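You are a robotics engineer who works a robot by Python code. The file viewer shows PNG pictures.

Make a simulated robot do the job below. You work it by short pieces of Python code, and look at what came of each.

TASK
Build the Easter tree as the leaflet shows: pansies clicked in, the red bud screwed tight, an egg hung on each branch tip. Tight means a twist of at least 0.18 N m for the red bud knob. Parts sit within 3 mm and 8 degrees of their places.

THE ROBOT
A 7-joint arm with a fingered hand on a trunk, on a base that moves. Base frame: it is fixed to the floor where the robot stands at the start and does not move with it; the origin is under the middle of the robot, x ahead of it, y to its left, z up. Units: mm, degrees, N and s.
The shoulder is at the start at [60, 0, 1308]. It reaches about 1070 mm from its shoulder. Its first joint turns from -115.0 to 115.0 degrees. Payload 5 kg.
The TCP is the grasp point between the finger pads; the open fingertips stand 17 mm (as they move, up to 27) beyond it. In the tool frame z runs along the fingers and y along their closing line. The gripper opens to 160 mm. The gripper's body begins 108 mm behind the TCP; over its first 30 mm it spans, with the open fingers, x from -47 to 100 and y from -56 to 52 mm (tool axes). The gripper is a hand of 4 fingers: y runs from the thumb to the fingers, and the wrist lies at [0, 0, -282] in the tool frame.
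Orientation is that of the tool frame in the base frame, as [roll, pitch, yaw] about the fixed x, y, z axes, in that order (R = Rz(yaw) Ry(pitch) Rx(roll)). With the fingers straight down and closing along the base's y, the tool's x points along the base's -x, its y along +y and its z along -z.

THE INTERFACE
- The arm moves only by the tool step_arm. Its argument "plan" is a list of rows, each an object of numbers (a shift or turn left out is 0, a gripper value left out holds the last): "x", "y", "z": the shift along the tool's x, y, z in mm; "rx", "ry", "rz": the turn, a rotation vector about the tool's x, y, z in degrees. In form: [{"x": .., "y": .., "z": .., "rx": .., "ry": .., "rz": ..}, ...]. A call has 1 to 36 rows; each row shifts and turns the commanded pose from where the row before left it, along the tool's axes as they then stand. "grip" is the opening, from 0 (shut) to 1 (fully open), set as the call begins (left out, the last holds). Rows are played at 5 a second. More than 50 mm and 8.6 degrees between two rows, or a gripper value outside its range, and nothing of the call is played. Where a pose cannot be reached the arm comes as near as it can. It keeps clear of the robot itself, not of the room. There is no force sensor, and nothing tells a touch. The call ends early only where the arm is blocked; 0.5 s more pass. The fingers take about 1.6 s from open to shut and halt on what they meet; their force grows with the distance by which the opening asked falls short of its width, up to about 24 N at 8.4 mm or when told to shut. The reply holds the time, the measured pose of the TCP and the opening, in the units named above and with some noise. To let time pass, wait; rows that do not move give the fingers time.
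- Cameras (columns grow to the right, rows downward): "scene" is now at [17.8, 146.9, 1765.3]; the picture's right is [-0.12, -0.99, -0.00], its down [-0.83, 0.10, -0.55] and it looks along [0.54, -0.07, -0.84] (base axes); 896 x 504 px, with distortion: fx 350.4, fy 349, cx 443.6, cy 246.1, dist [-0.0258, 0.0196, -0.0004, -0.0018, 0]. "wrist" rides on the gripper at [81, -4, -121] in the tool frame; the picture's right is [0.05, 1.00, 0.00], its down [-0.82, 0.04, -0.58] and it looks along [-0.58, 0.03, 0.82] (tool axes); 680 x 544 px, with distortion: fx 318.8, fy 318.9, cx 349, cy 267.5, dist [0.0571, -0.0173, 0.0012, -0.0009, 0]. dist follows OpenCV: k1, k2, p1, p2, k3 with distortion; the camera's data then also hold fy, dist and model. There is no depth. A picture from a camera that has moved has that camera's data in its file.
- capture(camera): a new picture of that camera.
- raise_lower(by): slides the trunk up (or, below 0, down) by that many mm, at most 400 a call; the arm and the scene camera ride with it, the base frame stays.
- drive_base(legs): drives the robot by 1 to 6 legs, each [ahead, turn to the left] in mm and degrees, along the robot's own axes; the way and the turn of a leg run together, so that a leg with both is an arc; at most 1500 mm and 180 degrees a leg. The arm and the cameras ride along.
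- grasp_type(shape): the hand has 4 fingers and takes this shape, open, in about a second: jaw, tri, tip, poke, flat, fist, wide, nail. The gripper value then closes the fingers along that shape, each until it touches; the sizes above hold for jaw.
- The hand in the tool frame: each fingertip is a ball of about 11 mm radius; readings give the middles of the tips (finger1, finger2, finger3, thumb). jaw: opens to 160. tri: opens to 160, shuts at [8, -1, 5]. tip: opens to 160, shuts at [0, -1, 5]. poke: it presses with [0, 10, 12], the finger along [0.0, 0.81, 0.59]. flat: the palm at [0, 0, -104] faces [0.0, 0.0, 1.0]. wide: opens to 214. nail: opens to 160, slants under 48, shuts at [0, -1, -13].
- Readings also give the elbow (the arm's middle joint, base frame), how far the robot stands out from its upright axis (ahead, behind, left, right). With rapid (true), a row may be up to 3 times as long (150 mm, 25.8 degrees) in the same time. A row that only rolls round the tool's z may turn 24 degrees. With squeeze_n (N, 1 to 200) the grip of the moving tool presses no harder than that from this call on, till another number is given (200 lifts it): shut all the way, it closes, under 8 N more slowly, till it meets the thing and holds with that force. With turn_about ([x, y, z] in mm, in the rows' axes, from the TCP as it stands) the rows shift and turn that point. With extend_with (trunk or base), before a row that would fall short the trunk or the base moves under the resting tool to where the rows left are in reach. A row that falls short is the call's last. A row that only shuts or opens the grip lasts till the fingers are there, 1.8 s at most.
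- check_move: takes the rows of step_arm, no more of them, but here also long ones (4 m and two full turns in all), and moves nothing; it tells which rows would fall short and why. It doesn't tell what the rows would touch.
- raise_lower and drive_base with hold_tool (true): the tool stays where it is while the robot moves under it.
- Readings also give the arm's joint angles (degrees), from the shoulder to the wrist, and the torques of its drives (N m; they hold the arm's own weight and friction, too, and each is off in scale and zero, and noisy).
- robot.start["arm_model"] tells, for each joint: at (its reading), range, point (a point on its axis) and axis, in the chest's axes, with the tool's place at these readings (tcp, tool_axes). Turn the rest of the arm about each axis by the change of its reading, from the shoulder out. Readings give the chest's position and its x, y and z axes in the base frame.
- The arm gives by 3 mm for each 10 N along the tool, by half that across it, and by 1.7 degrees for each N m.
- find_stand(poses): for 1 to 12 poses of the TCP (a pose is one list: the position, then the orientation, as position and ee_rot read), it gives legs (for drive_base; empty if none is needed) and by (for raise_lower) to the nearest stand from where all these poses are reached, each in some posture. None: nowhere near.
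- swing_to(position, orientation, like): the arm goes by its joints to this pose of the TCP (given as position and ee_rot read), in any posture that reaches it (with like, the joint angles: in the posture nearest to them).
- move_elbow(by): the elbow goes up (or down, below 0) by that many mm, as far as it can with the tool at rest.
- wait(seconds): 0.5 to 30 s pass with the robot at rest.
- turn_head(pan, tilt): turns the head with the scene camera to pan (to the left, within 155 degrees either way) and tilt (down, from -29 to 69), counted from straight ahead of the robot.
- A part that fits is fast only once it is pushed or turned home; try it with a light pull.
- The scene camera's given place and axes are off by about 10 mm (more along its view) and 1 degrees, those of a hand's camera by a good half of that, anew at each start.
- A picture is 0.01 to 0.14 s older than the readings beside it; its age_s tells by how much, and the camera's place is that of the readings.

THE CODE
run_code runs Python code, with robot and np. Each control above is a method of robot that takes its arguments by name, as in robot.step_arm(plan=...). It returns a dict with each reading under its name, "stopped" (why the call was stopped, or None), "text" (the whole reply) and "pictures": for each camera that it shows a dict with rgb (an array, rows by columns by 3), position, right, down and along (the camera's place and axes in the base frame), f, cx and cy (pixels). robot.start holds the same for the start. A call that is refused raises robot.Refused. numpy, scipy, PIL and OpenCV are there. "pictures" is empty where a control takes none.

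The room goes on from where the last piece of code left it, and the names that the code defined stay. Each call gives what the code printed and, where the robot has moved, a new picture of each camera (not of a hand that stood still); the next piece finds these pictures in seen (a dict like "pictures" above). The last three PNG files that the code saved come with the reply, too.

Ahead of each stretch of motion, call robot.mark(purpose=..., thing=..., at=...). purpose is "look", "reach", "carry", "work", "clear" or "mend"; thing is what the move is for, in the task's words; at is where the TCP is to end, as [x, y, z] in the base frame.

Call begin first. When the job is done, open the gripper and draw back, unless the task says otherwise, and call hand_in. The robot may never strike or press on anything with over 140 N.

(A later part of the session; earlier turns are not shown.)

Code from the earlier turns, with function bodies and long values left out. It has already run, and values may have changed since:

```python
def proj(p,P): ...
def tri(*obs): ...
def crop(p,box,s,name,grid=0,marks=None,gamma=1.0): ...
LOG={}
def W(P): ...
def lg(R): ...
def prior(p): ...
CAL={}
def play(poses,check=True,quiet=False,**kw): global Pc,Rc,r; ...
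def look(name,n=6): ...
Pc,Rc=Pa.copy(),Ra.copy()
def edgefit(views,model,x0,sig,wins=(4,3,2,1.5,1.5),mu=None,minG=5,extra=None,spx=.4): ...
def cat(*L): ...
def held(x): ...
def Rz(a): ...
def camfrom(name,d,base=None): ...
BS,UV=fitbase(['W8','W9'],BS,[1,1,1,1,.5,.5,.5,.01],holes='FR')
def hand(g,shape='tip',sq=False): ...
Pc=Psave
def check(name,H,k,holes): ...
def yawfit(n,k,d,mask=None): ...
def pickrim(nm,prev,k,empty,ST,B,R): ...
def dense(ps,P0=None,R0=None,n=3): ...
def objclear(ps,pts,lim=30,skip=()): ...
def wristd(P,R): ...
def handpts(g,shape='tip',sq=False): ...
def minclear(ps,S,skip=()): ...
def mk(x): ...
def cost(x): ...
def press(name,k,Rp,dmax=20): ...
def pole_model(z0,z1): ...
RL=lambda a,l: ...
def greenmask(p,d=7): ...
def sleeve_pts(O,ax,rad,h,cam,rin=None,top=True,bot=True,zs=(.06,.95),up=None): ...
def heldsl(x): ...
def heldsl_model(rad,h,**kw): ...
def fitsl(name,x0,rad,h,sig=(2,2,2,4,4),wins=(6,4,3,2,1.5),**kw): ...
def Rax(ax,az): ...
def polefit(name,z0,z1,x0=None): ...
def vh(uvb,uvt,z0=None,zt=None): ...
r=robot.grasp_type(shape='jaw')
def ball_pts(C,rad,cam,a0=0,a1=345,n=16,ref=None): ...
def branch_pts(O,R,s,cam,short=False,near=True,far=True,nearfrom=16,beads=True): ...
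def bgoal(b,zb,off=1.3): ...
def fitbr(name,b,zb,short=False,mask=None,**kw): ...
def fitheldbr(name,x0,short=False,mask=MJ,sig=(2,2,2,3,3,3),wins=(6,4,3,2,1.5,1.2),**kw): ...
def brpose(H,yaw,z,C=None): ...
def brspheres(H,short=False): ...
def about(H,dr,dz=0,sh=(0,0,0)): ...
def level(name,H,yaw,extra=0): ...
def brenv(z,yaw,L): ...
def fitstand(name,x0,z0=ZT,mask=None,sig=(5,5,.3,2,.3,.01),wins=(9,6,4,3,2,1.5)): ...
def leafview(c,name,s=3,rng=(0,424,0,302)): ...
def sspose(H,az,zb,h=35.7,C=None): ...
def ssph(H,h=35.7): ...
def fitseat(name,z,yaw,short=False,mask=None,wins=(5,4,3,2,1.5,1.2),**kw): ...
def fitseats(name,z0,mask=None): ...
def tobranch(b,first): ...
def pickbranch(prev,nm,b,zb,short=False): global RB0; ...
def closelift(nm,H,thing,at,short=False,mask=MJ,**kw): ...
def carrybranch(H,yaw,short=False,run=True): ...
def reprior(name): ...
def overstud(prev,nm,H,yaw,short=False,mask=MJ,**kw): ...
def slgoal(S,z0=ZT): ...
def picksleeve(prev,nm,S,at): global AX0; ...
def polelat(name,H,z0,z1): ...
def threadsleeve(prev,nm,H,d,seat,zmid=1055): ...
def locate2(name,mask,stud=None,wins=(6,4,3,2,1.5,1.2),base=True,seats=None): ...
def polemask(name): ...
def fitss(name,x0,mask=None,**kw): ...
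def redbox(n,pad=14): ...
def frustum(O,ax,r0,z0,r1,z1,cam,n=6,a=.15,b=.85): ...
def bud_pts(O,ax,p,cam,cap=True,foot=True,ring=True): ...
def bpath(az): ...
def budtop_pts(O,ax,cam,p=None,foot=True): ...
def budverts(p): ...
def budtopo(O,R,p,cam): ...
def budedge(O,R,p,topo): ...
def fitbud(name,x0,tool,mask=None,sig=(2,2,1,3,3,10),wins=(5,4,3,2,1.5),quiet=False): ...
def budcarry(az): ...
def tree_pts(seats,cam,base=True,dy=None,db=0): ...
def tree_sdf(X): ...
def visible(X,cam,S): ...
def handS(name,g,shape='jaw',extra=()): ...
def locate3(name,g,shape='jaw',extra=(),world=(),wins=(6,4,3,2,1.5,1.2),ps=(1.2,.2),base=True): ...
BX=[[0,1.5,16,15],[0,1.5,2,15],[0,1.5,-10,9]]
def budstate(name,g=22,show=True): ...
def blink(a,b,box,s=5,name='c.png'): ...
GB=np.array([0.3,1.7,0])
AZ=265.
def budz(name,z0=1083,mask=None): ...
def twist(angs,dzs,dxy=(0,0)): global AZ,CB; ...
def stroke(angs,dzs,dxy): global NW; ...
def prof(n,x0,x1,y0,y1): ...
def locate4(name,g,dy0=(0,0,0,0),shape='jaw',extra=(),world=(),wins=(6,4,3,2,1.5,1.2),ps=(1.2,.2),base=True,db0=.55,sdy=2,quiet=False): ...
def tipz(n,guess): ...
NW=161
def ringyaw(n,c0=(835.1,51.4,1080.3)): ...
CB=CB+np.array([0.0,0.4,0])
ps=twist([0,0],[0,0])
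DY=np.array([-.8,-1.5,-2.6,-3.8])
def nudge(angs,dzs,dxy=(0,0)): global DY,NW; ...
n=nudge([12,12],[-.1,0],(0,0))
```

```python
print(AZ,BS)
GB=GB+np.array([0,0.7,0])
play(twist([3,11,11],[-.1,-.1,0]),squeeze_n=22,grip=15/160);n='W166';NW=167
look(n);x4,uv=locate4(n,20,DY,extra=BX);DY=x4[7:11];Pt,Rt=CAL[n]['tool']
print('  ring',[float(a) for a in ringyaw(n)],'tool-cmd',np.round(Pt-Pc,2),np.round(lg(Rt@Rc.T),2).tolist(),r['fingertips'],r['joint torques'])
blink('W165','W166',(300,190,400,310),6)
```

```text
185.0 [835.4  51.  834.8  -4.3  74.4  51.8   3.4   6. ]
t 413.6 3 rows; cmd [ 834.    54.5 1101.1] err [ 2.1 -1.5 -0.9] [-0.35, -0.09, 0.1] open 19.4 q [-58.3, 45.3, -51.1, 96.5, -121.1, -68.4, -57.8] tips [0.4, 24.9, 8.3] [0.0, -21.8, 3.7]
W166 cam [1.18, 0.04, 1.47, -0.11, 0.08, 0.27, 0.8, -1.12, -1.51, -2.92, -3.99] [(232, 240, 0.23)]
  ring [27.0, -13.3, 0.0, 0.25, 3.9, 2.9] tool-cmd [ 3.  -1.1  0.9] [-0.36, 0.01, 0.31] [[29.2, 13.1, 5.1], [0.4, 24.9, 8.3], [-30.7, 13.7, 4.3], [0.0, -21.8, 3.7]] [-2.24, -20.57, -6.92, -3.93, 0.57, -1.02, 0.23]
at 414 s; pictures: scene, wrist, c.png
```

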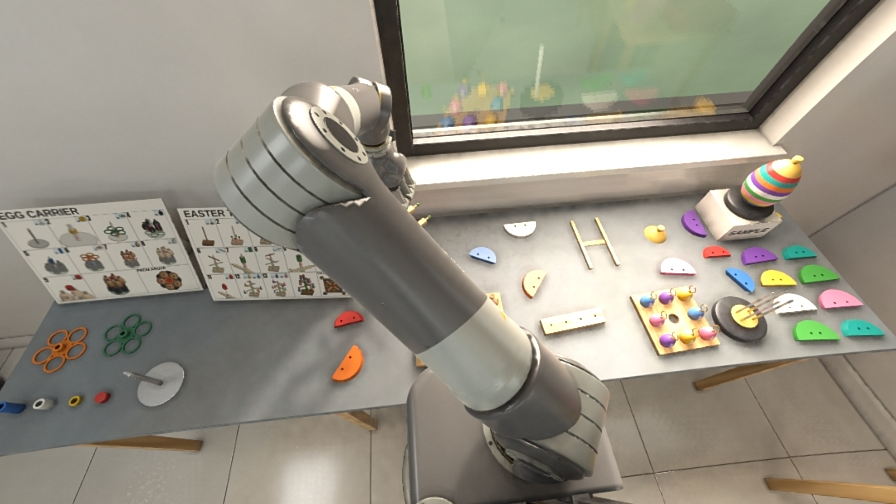

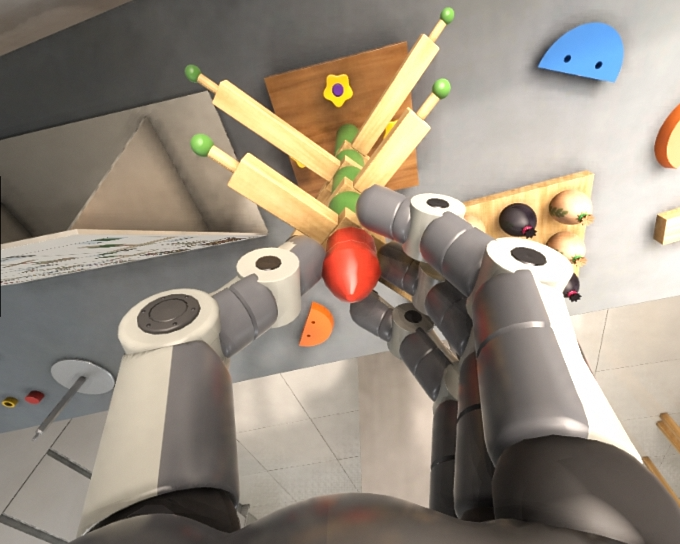

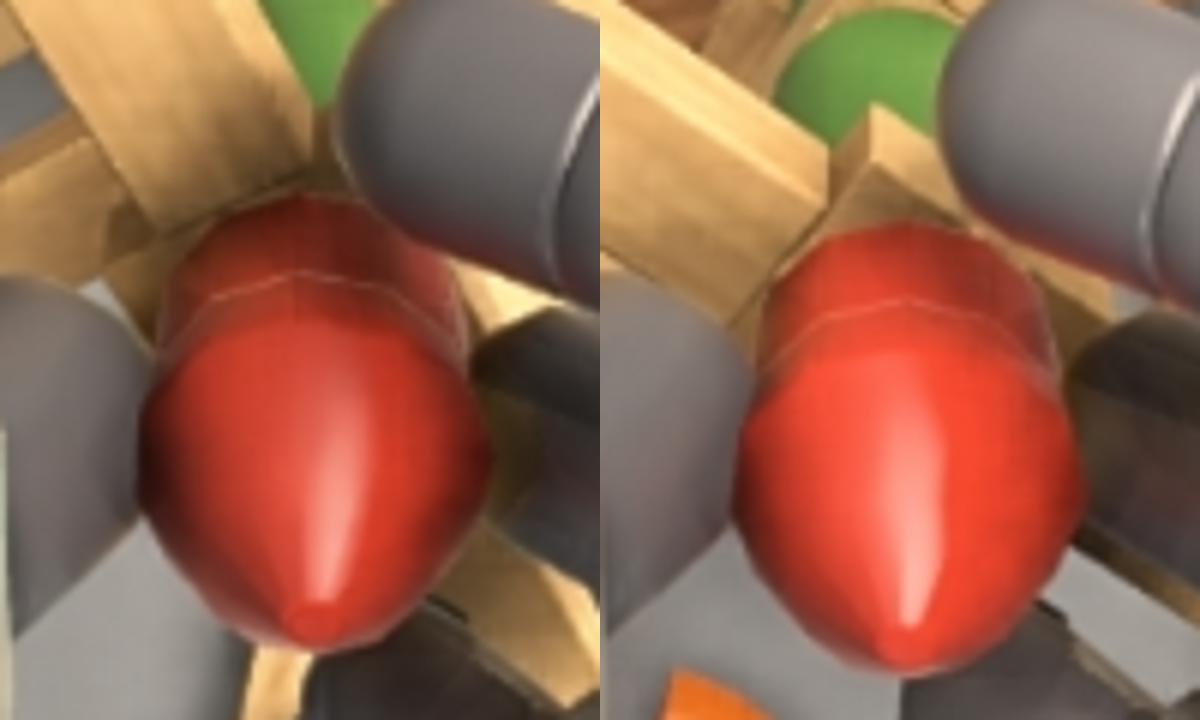

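```python
C0=np.array([560,-728,840.])
L=[]
for n,c in CAL.items():
    if not isinstance(c,dict) or 'rgb' not in c: continue
    d=C0-c['position']
    if d@c['along']<20: continue
    uv=np.ravel(proj(c,C0[None]))
    H,Wd=c['rgb'].shape[:2]
    if 0<uv[0]<Wd and 0<uv[1]<H and np.degrees(np.arccos(d@c['along']/np.linalg.norm(d)))<62: L.append((np.linalg.norm(d),n,uv,c['position']))
for d,n,uv,P in sorted(L,key=lambda a:a[0])[:30]: print(n,round(d),np.round(uv),np.round(P))
```

```text
W127a 288 [  8. 355.] [ 344. -558.  927.]
W127b 296 [ 33. 317.] [ 345. -558.  953.]
W126 308 [ 56. 302.] [ 337. -559.  969.]
W89 372 [ 44. 488.] [ 754. -429.  947.]
W88 372 [ 44. 488.] [ 754. -429.  947.]
W87 378 [ 61. 460.] [ 755. -430.  965.]
W90 379 [ 66. 451.] [ 754. -430.  971.]
W86 392 [ 89. 405.] [ 758. -434. 1009.]
W2 516 [279. 292.] [ 231. -639. 1228.]
W0 910 [344. 450.] [-206. -428. 1228.]
W68 933 [ 55. 456.] [ 655.  185. 1006.]
W154 965 [  9. 397.] [ 782.  127. 1228.]
W150 965 [  8. 396.] [ 783.  127. 1228.]
W147 966 [  8. 393.] [ 784.  127. 1230.]
W164 979 [575. 436.] [ 909.  101. 1227.]
W160 989 [199. 453.] [ 824.  142. 1230.]
W155 991 [213. 455.] [ 827.  143. 1230.]
W151 991 [212. 454.] [ 827.  143. 1231.]
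W148 991 [212. 454.] [ 827.  144. 1230.]
W163 993 [426. 465.] [ 883.  128. 1227.]
W161 994 [270. 465.] [ 842.  142. 1229.]
W145 995 [249. 459.] [ 838.  144. 1232.]
W162 996 [349. 471.] [ 863.  138. 1229.]
W144 996 [250. 457.] [ 839.  143. 1235.]
W143 997 [250. 456.] [ 838.  143. 1238.]
W142 999 [251. 455.] [ 838.  144. 1241.]
W141 1003 [251. 448.] [ 839.  142. 1254.]
S2 1205 [679. 313.] [ 258.  -31. 1776.]
S1 1354 [581. 188.] [  66.  116. 1776.]
at 414 s; pictures: none, as the robot has not moved
```

```python
def around(n,P,half,s,gamma=1,marks=None):
    uv=np.ravel(proj(CAL[n],np.array(P,float)[None]));b=(int(uv[0]-half[0]),int(uv[1]-half[1]),int(uv[0]+half[0]),int(uv[1]+half[1]))
    return crop(CAL[n],b,s,None,grid=20,gamma=gamma,marks=marks)
around('W2',C0,(80,70),7).save('a.png')
crop(CAL['W126'],(0,170,200,420),4.5,'b.png',grid=20)
crop(CAL['W86'],(0,280,220,520),4.5,'c.png',grid=20)
```

```text
at 414 s; pictures: a.png, b.png, c.png
```

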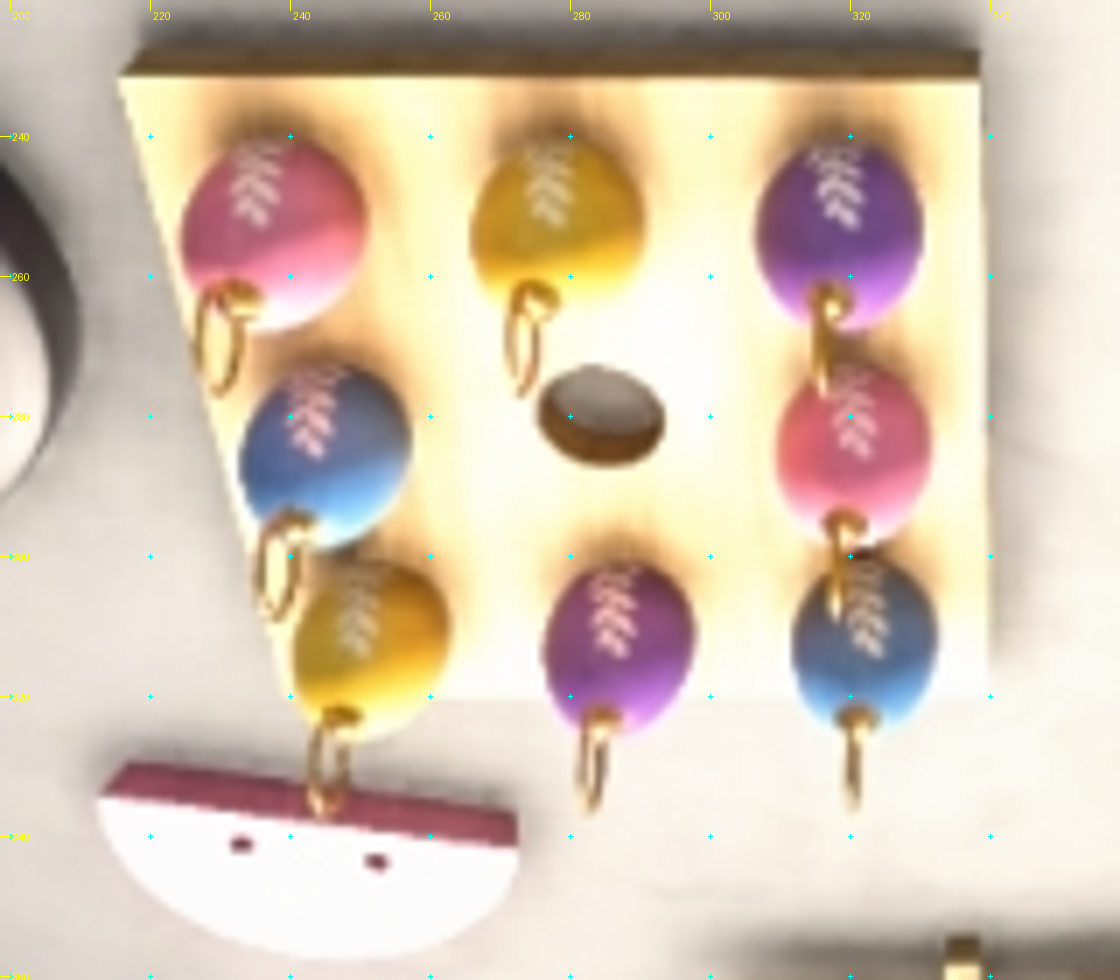

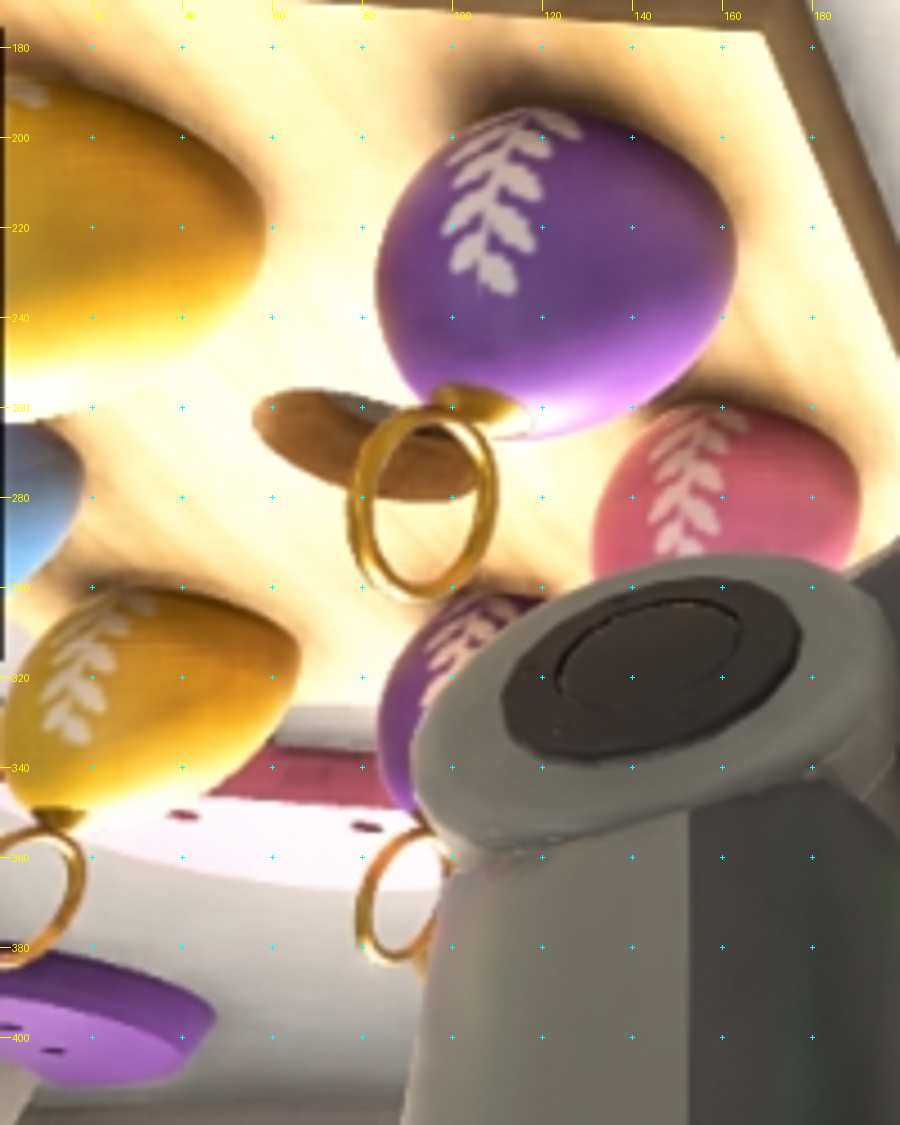

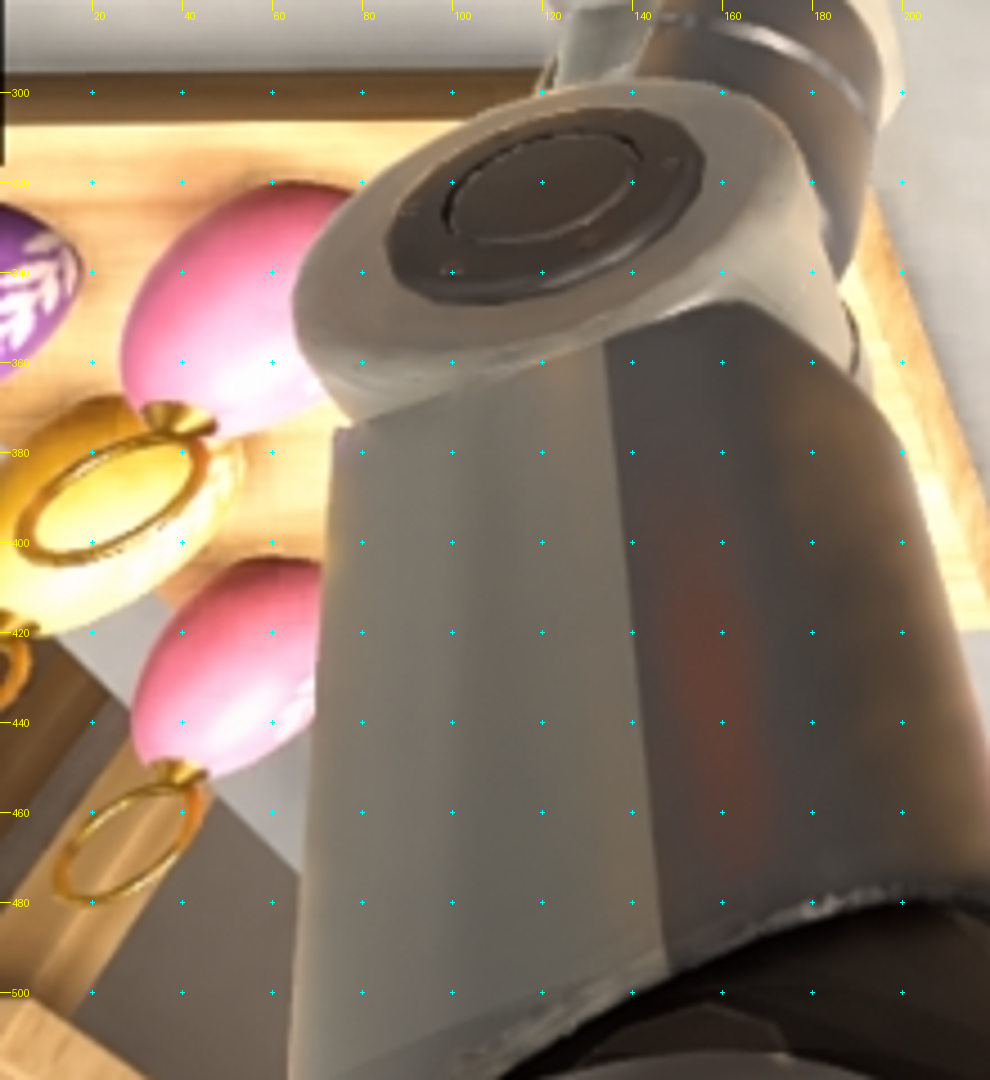

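```python
print(tri((CAL['W126'],93.5,281),(CAL['W2'],316,270.5)))
print(tri((CAL['W86'],25,390),(CAL['W2'],318.5,302)))
print(tri((CAL['W86'],28,467),(CAL['W2'],230,269.5)))
print(tri((CAL['W126'],3,369),(CAL['W2'],245.5,330)))
print(tri((CAL['W126'],91,369),(CAL['W2'],283,329)))
for n in ['W125','W126','W127a','W127b','W128','W106','W107','W138','W139','W140','W85','W86','W87','W88','W90','W91']:
    if n in CAL: print(n,np.round(CAL[n]['position']),np.round(CAL[n]['along'],2),np.round(proj(CAL[n],np.array([[505,-673,850.],[615,-673,850.]]))).tolist())
crop(CAL['W127b'],(0,170,200,420),4,'a.png',grid=20)
crop(CAL['W139'],(0,0,680,544),1.5,'b.png',grid=50)
crop(CAL['W106'],(0,0,680,544),1.5,'c.png',grid=50)
```

```text
(array([ 497.5, -669.4,  863.2]), [0.6, 0.6])
(array([ 555.5, -664.8,  864.8]), [0.2, 0.2])
(array([ 502.5, -788. ,  864.7]), [0.2, 0.2])
(array([ 622.7, -781.3,  864.5]), [0.1, 0.1])
(array([ 618.3, -720.7,  864.4]), [1.1, 1.1])
W125 [ 721.  160. 1154.] [ 0.5 -0.4 -0.8] [[-201.0, 386.0], [-108.0, 415.0]]
W126 [ 337. -559.  969.] [ 0.8  0.1 -0.6] [[104.0, 271.0], [161.0, 350.0]]
W127a [ 344. -558.  927.] [ 0.8  0.1 -0.6] [[54.0, 331.0], [136.0, 400.0]]
W127b [ 345. -558.  953.] [ 0.8  0.1 -0.6] [[80.0, 286.0], [149.0, 366.0]]
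W128 [ 729.  -12. 1230.] [ 0.7  0.4 -0.6] [[-3734.0, -4389.0], [-89060.0, -82604.0]]
W106 [ 805. -430.  970.] [ 0.1 -0.6 -0.8] [[-151.0, 429.0], [29.0, 431.0]]
W138 [ 746. -556.  994.] [-0.6  0.2 -0.8] [[607.0, 378.0], [639.0, 252.0]]
W139 [ 748. -553.  948.] [-0.6  0.1 -0.8] [[636.0, 455.0], [703.0, 330.0]]
W140 [ 749. -552.  974.] [-0.6  0.1 -0.8] [[609.0, 415.0], [656.0, 291.0]]
W85 [744. -81. 911.] [0.6 0.8 0. ] [[416.0, 299.0], [476.0, 304.0]]
W86 [ 758. -434. 1009.] [ 0.1 -0.6 -0.8] [[-30.0, 378.0], [131.0, 378.0]]
W87 [ 755. -430.  965.] [ 0.1 -0.6 -0.8] [[-79.0, 440.0], [105.0, 438.0]]
W88 [ 754. -429.  947.] [ 0.1 -0.6 -0.8] [[-106.0, 471.0], [89.0, 469.0]]
W90 [ 754. -430.  971.] [ 0.1 -0.6 -0.8] [[-70.0, 430.0], [111.0, 429.0]]
W91 [ 724.  163. 1241.] [ 0.5 -0.4 -0.8] [[-109.0, 362.0], [-26.0, 385.0]]
at 414 s; pictures: a.png, b.png, c.png
```

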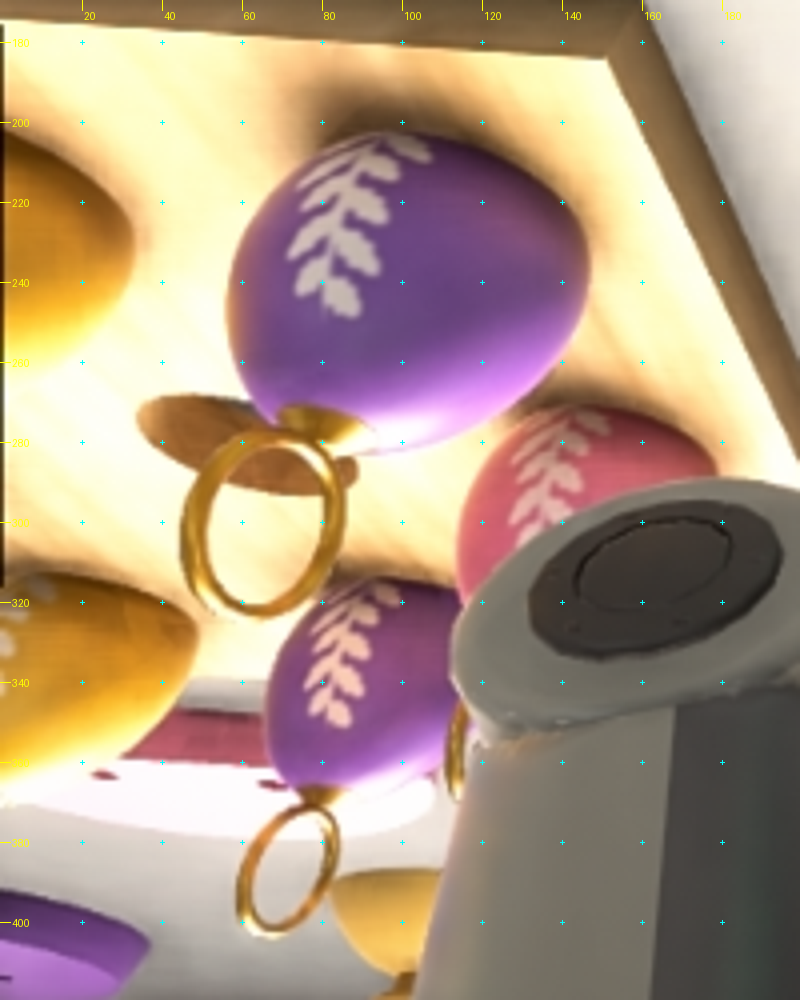

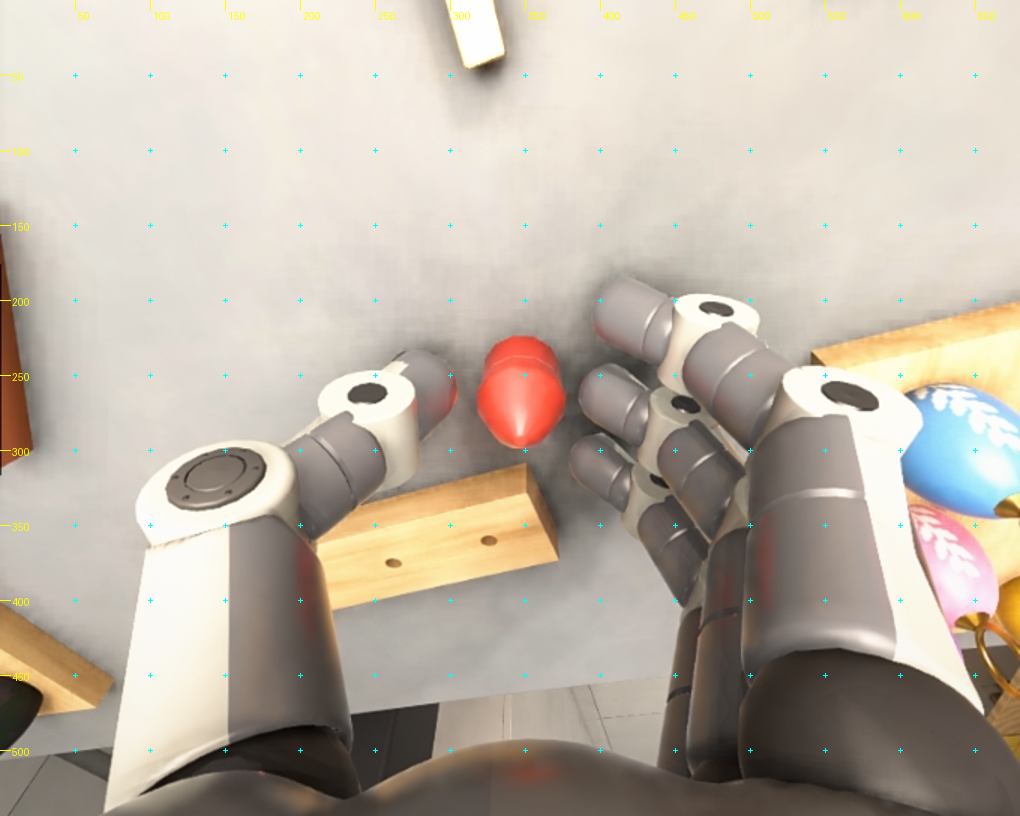

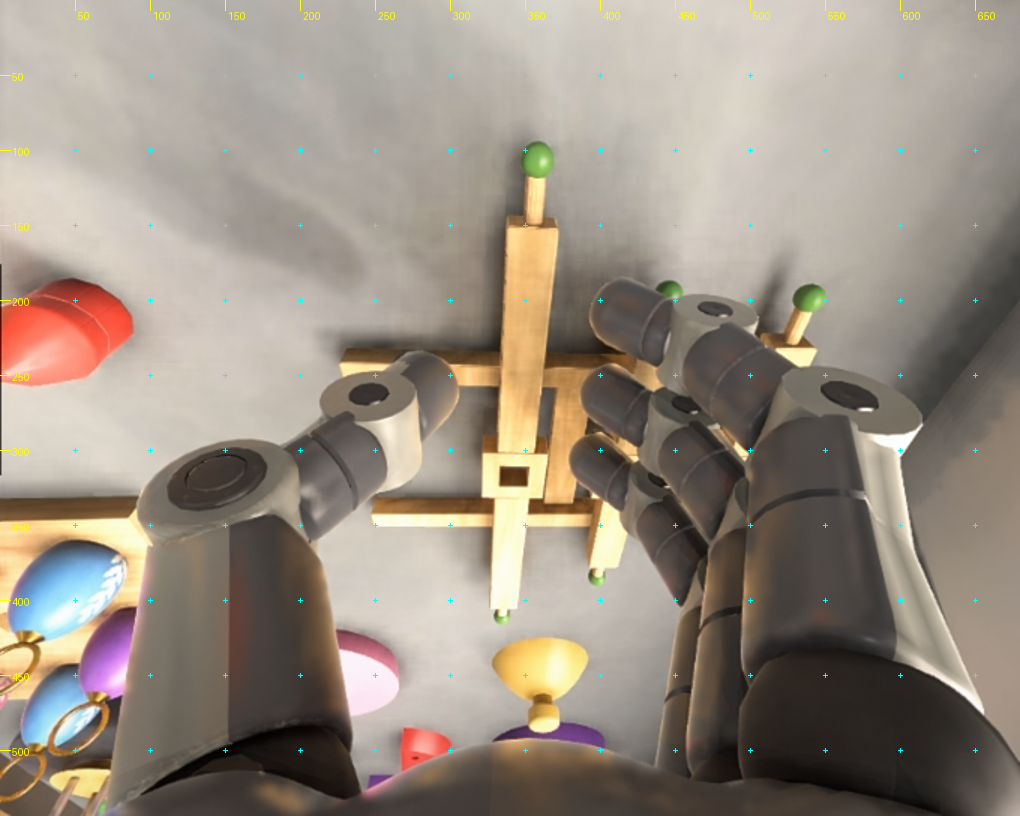

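```python
def eggprof(p):
    a,b,k=p[0],p[1],p[2];t=np.linspace(-np.pi/2,np.pi/2,181);s=np.sin(t)
    rr=a*np.cos(t)*(1-k*s);z=b*s;na=np.arctan2(-np.gradient(rr),np.gradient(z));return rr,z,np.maximum.accumulate(na)
def eggsil(O,R,p,cam,n=40,ref=None):
    "O: middle of the egg's length; ring axis = local y"
    rr,z,na=eggprof(p);c=R.T@(cam['position']-O);v=c/np.linalg.norm(c)
    e1=np.array([0,0,1.])-v*v[2] if ref is None else R.T@ref-v*(v@(R.T@ref));e1/=np.linalg.norm(e1);e2=np.cross(v,e1);t=np.linspace(0,2*np.pi,n,endpoint=False)[:,None];N0=np.cos(t)*e1+np.sin(t)*e2;N=N0
    for it in range(4):
        el=np.arcsin(np.clip(N[:,2],-1,1));h=N[:,:2]/(np.linalg.norm(N[:,:2],axis=1)[:,None]+1e-9)
        X=np.c_[h*np.interp(el,na,rr)[:,None],np.interp(el,na,z)];w=c-X;w/=np.linalg.norm(w,axis=1)[:,None]
        N=N0-v*((N0*w).sum(1)/(w@v))[:,None];N/=np.linalg.norm(N,axis=1)[:,None]
    T=np.cross(N,w);return O+X@R.T,T@R.T
def ringsil(O,R,p,cam,n=24,a0=-150,a1=150):
    zr,Rr,rw=p[3:6];t=np.radians(np.linspace(a0,a1,n))[:,None];ex,ez=R[:,0],R[:,2]
    C=O+ez*zr+Rr*(np.cos(t)*ez+np.sin(t)*ex);T=-np.sin(t)*ez+np.cos(t)*ex;w=cam['position']-C;N=np.cross(T,w);N/=np.linalg.norm(N,axis=1)[:,None]
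    return np.vstack([C+rw*N,C-rw*N]),np.vstack([T,T])
def egg_sdf(X,O,R,p):
    L=(X-O)@R;s=np.clip(L[:,2]/p[1],-1,1);q=np.c_[np.hypot(L[:,0],L[:,1])/(p[0]*(1-p[2]*s)),L[:,2]/p[1]];k0=np.linalg.norm(q,axis=1)
    k1=np.linalg.norm(q/np.c_[p[0]*(1-p[2]*s),np.full(len(s),p[1])],axis=1);return k0*(k0-1)/np.maximum(k1,1e-9)
def ring_sdf(X,O,R,p):
    L=(X-O)@R;return np.hypot(np.hypot(L[:,0],L[:,2]-p[3])-p[4],L[:,1])-p[5]
EP=np.array([17,23,.12,36,10.5,1.3])
GRID=lambda i,j,T:np.r_[T[:2]+Rz(T[3])[:2,:2]@np.array([(i-1)*T[4],(1-j)*T[4]]),T[2]]
TR=np.array([559.5,-724.7,828.5,3.2,59.6])
EGG={(0,0):'purple',(0,1):'yellow',(0,2):'pink',(1,0):'pink',(1,2):'blue',(2,0):'blue',(2,1):'purple',(2,2):'yellow'}
def allpts(cam,T,p):
    return cat(*[cat(eggsil(GRID(i,j,T),Rz(T[3]),p,cam),ringsil(GRID(i,j,T),Rz(T[3]),p,cam)) for i,j in EGG])
crop(CAL['W126'],(0,170,200,420),4.5,'a.png',marks=proj(CAL['W126'],allpts(CAL['W126'],TR,EP)[0]))
crop(CAL['W86'],(0,280,220,520),4.5,'b.png',marks=proj(CAL['W86'],allpts(CAL['W86'],TR,EP)[0]))
around('W2',C0,(80,70),7,marks=proj(CAL['W2'],allpts(CAL['W2'],TR,EP)[0])).save('c.png')
```

```text
at 414 s; pictures: a.png, b.png, c.png
```

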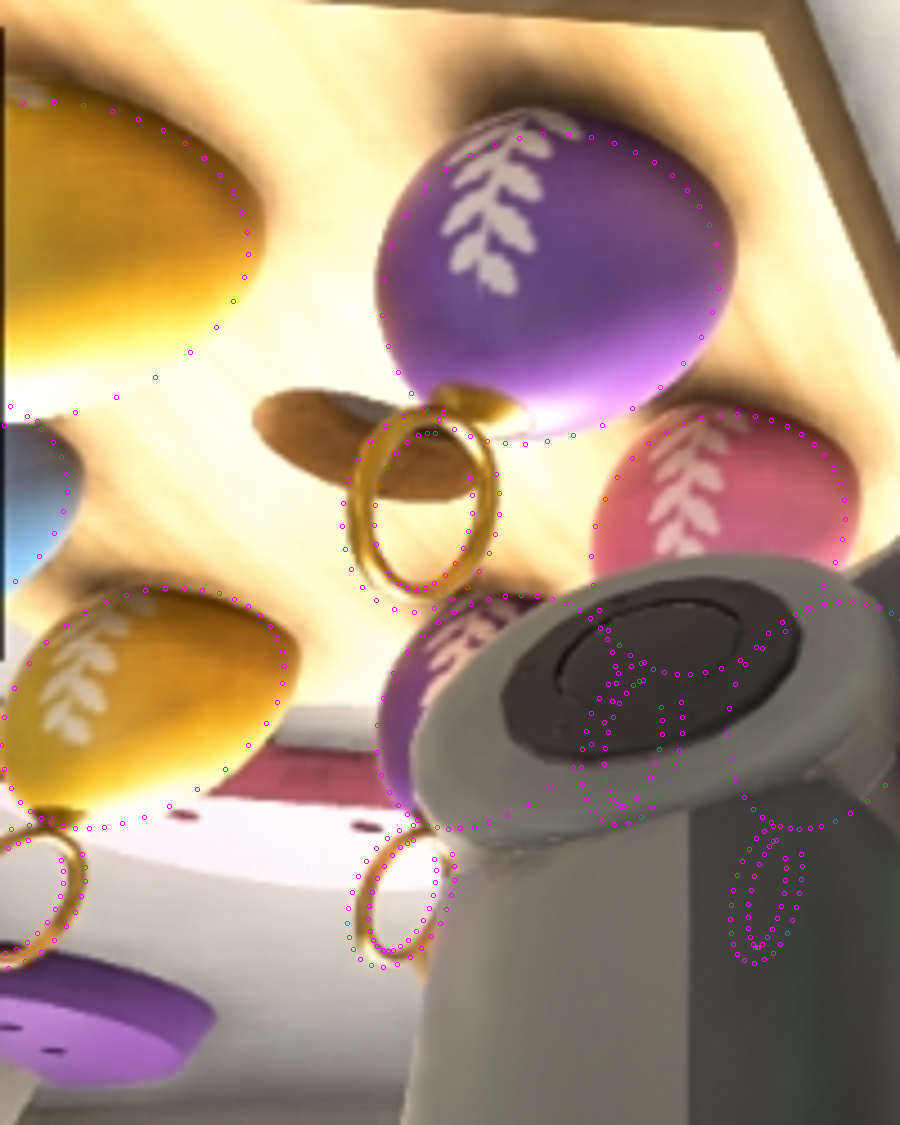

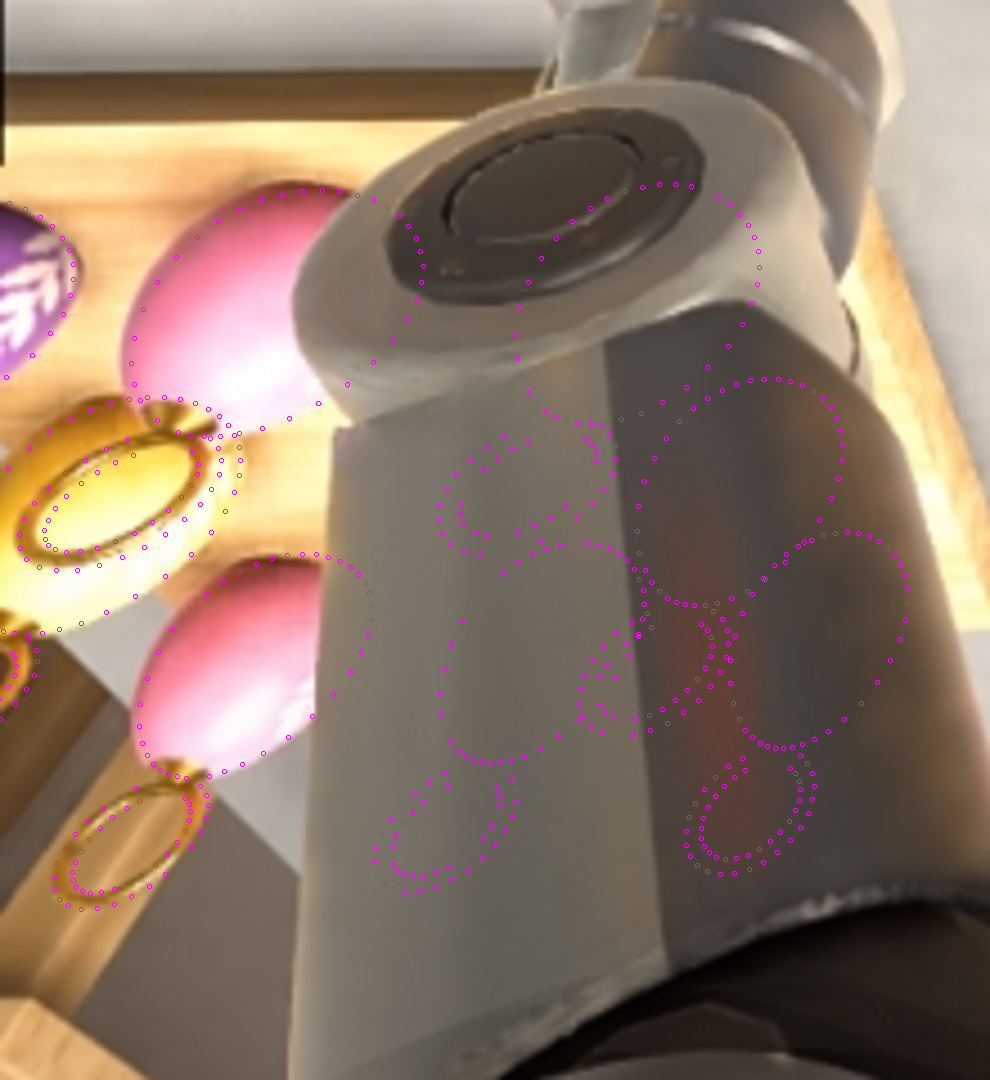

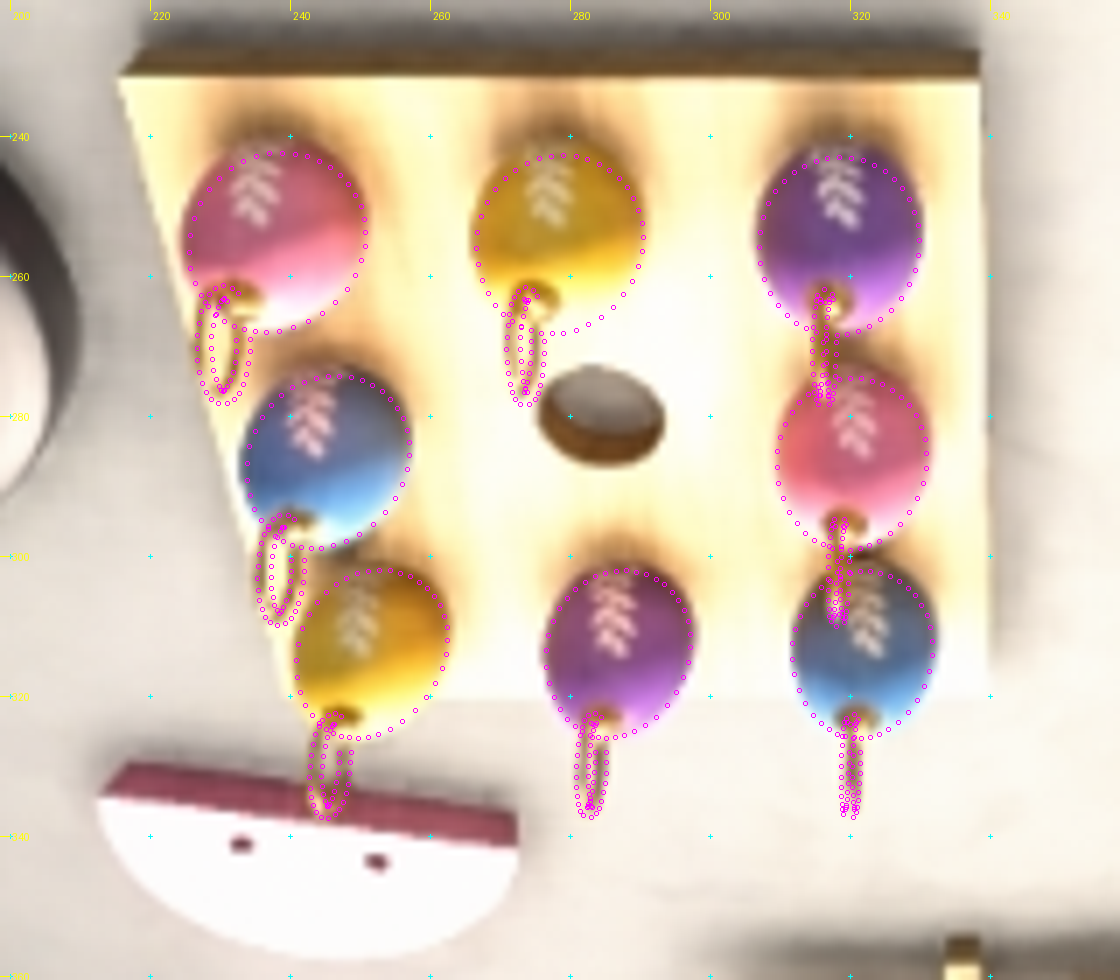

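```python
def occl(X,cam,objs,S=None,start=4):
    "True where X is seen; objs: sdf functions"
    v=cam['position']-X;D=np.linalg.norm(v,axis=1);v=v/D[:,None];ok=np.ones(len(X),bool)
    for s in np.arange(start,200,3.):
        for f in objs: ok&=(f(X+v*s)>.8+s*.004)|(s>D-20)
    for C in ([] if S is None else S):
        w=C[:3]-X;t=np.clip((w*v).sum(1),0,D);ok&=np.linalg.norm(w-v*t[:,None],axis=1)>C[3]
    return ok
def handS2(n,grow=2.5):
    rd=LOG[n]['read'];ft=np.array(rd['fingertips']);g=ft[1,1]-ft[3,1]-24;sh=rd['shape'] if rd['shape'] in('jaw','tri') else 'tip'
    P,R=CAL[n]['tool'] if 'tool' in CAL[n] else prior(LOG[n]);h=hand(g,sh);S=np.vstack([h[k] for k in('thumb','finger','f1','f3')]).copy();S[:,3]+=grow;S[:,:3]=P+S[:,:3]@R.T;return S
VN=['W126','W127b','W86','W106','W139','W2']
OK=[]
for n in VN:
    c=CAL[n];S=handS2(n);o=[]
    for (i,j) in EGG:
        O=GRID(i,j,TR);R=Rz(TR[3]);others=[(lambda X,O2=GRID(a,b,TR):np.minimum(egg_sdf(X,O2,R,EP+[1,1,0,0,0,0]),ring_sdf(X,O2,R,EP))) for a,b in EGG if (a,b)!=(i,j)]
        X=eggsil(O,R,EP,c)[0];k=occl(X,c,others+[lambda X:ring_sdf(X,O,R,EP)],S)&(X[:,2]>819)&(X[:,2]<O[2]+20.5);o.append(k)
        X=ringsil(O,R,EP,c)[0];k=occl(X,c,others,S)&(n!='W2');o.append(k)
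    OK.append(np.concatenate(o))
print([k.sum() for k in OK])
PRI=[CAL[n]['tool'] if 'tool' in CAL[n] else prior(LOG[n]) for n in VN]
def m(x,i,cam):
    c=camfrom(VN[i],x[11+6*i:17+6*i],PRI[i]);a,t=allpts(c,x[:5],x[5:11]);return a[OK[i]],t[OK[i]],c
x0=np.r_[TR,EP,np.zeros(6*len(VN))];x0[2]-=1;x0[5]+=.7;x0[6]+=1;x0[8]+=.7
x,sd,UV,st=edgefit([CAL[n] for n in VN],m,x0,[3,3,3,2,1,2,2,.1,2,1,.3]+[.8,.8,.8,.15,.15,.15]*len(VN),wins=(5,3,2,1.5),minG=4)
print(np.round(x[:11],2).tolist(),np.round(sd[:11],2).tolist(),st);print(np.round(x[11:].reshape(-1,6),2).tolist())
crop(CAL['W126'],(0,170,200,420),4.5,'a.png',marks=UV[0]);crop(CAL['W86'],(0,280,220,520),4.5,'b.png',marks=UV[2]);crop(CAL['W106'],(0,330,160,544),4.5,'c.png',marks=UV[3])
```

```text
[np.int64(330), np.int64(358), np.int64(189), np.int64(346), np.int64(365), np.int64(178)]
[558.63, -724.45, 827.51, 3.42, 59.93, 18.05, 24.7, 0.12, 37.16, 10.37, 1.1] [0.45, 0.45, 0.61, 0.06, 0.1, 0.04, 0.34, 0.02, 0.45, 0.03, 0.01] [(112, 330, 0.29), (116, 358, 0.24), (74, 189, 0.27), (50, 346, 0.19), (4, 365, 0.27), (170, 178, 0.32)]
[[0.76, -0.76, -0.08, -0.02, 0.09, -0.05], [-0.01, -0.37, -0.16, -0.02, 0.07, -0.03], [0.17, 0.79, 0.16, 0.03, 0.09, 0.04], [-0.19, -0.02, 0.22, 0.14, 0.01, -0.1], [-0.65, 0.83, -0.58, 0.05, -0.01, -0.08], [-0.02, -0.49, 0.44, 0.24, -0.09, -0.07]]
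at 414 s; pictures: a.png, b.png, c.png
```

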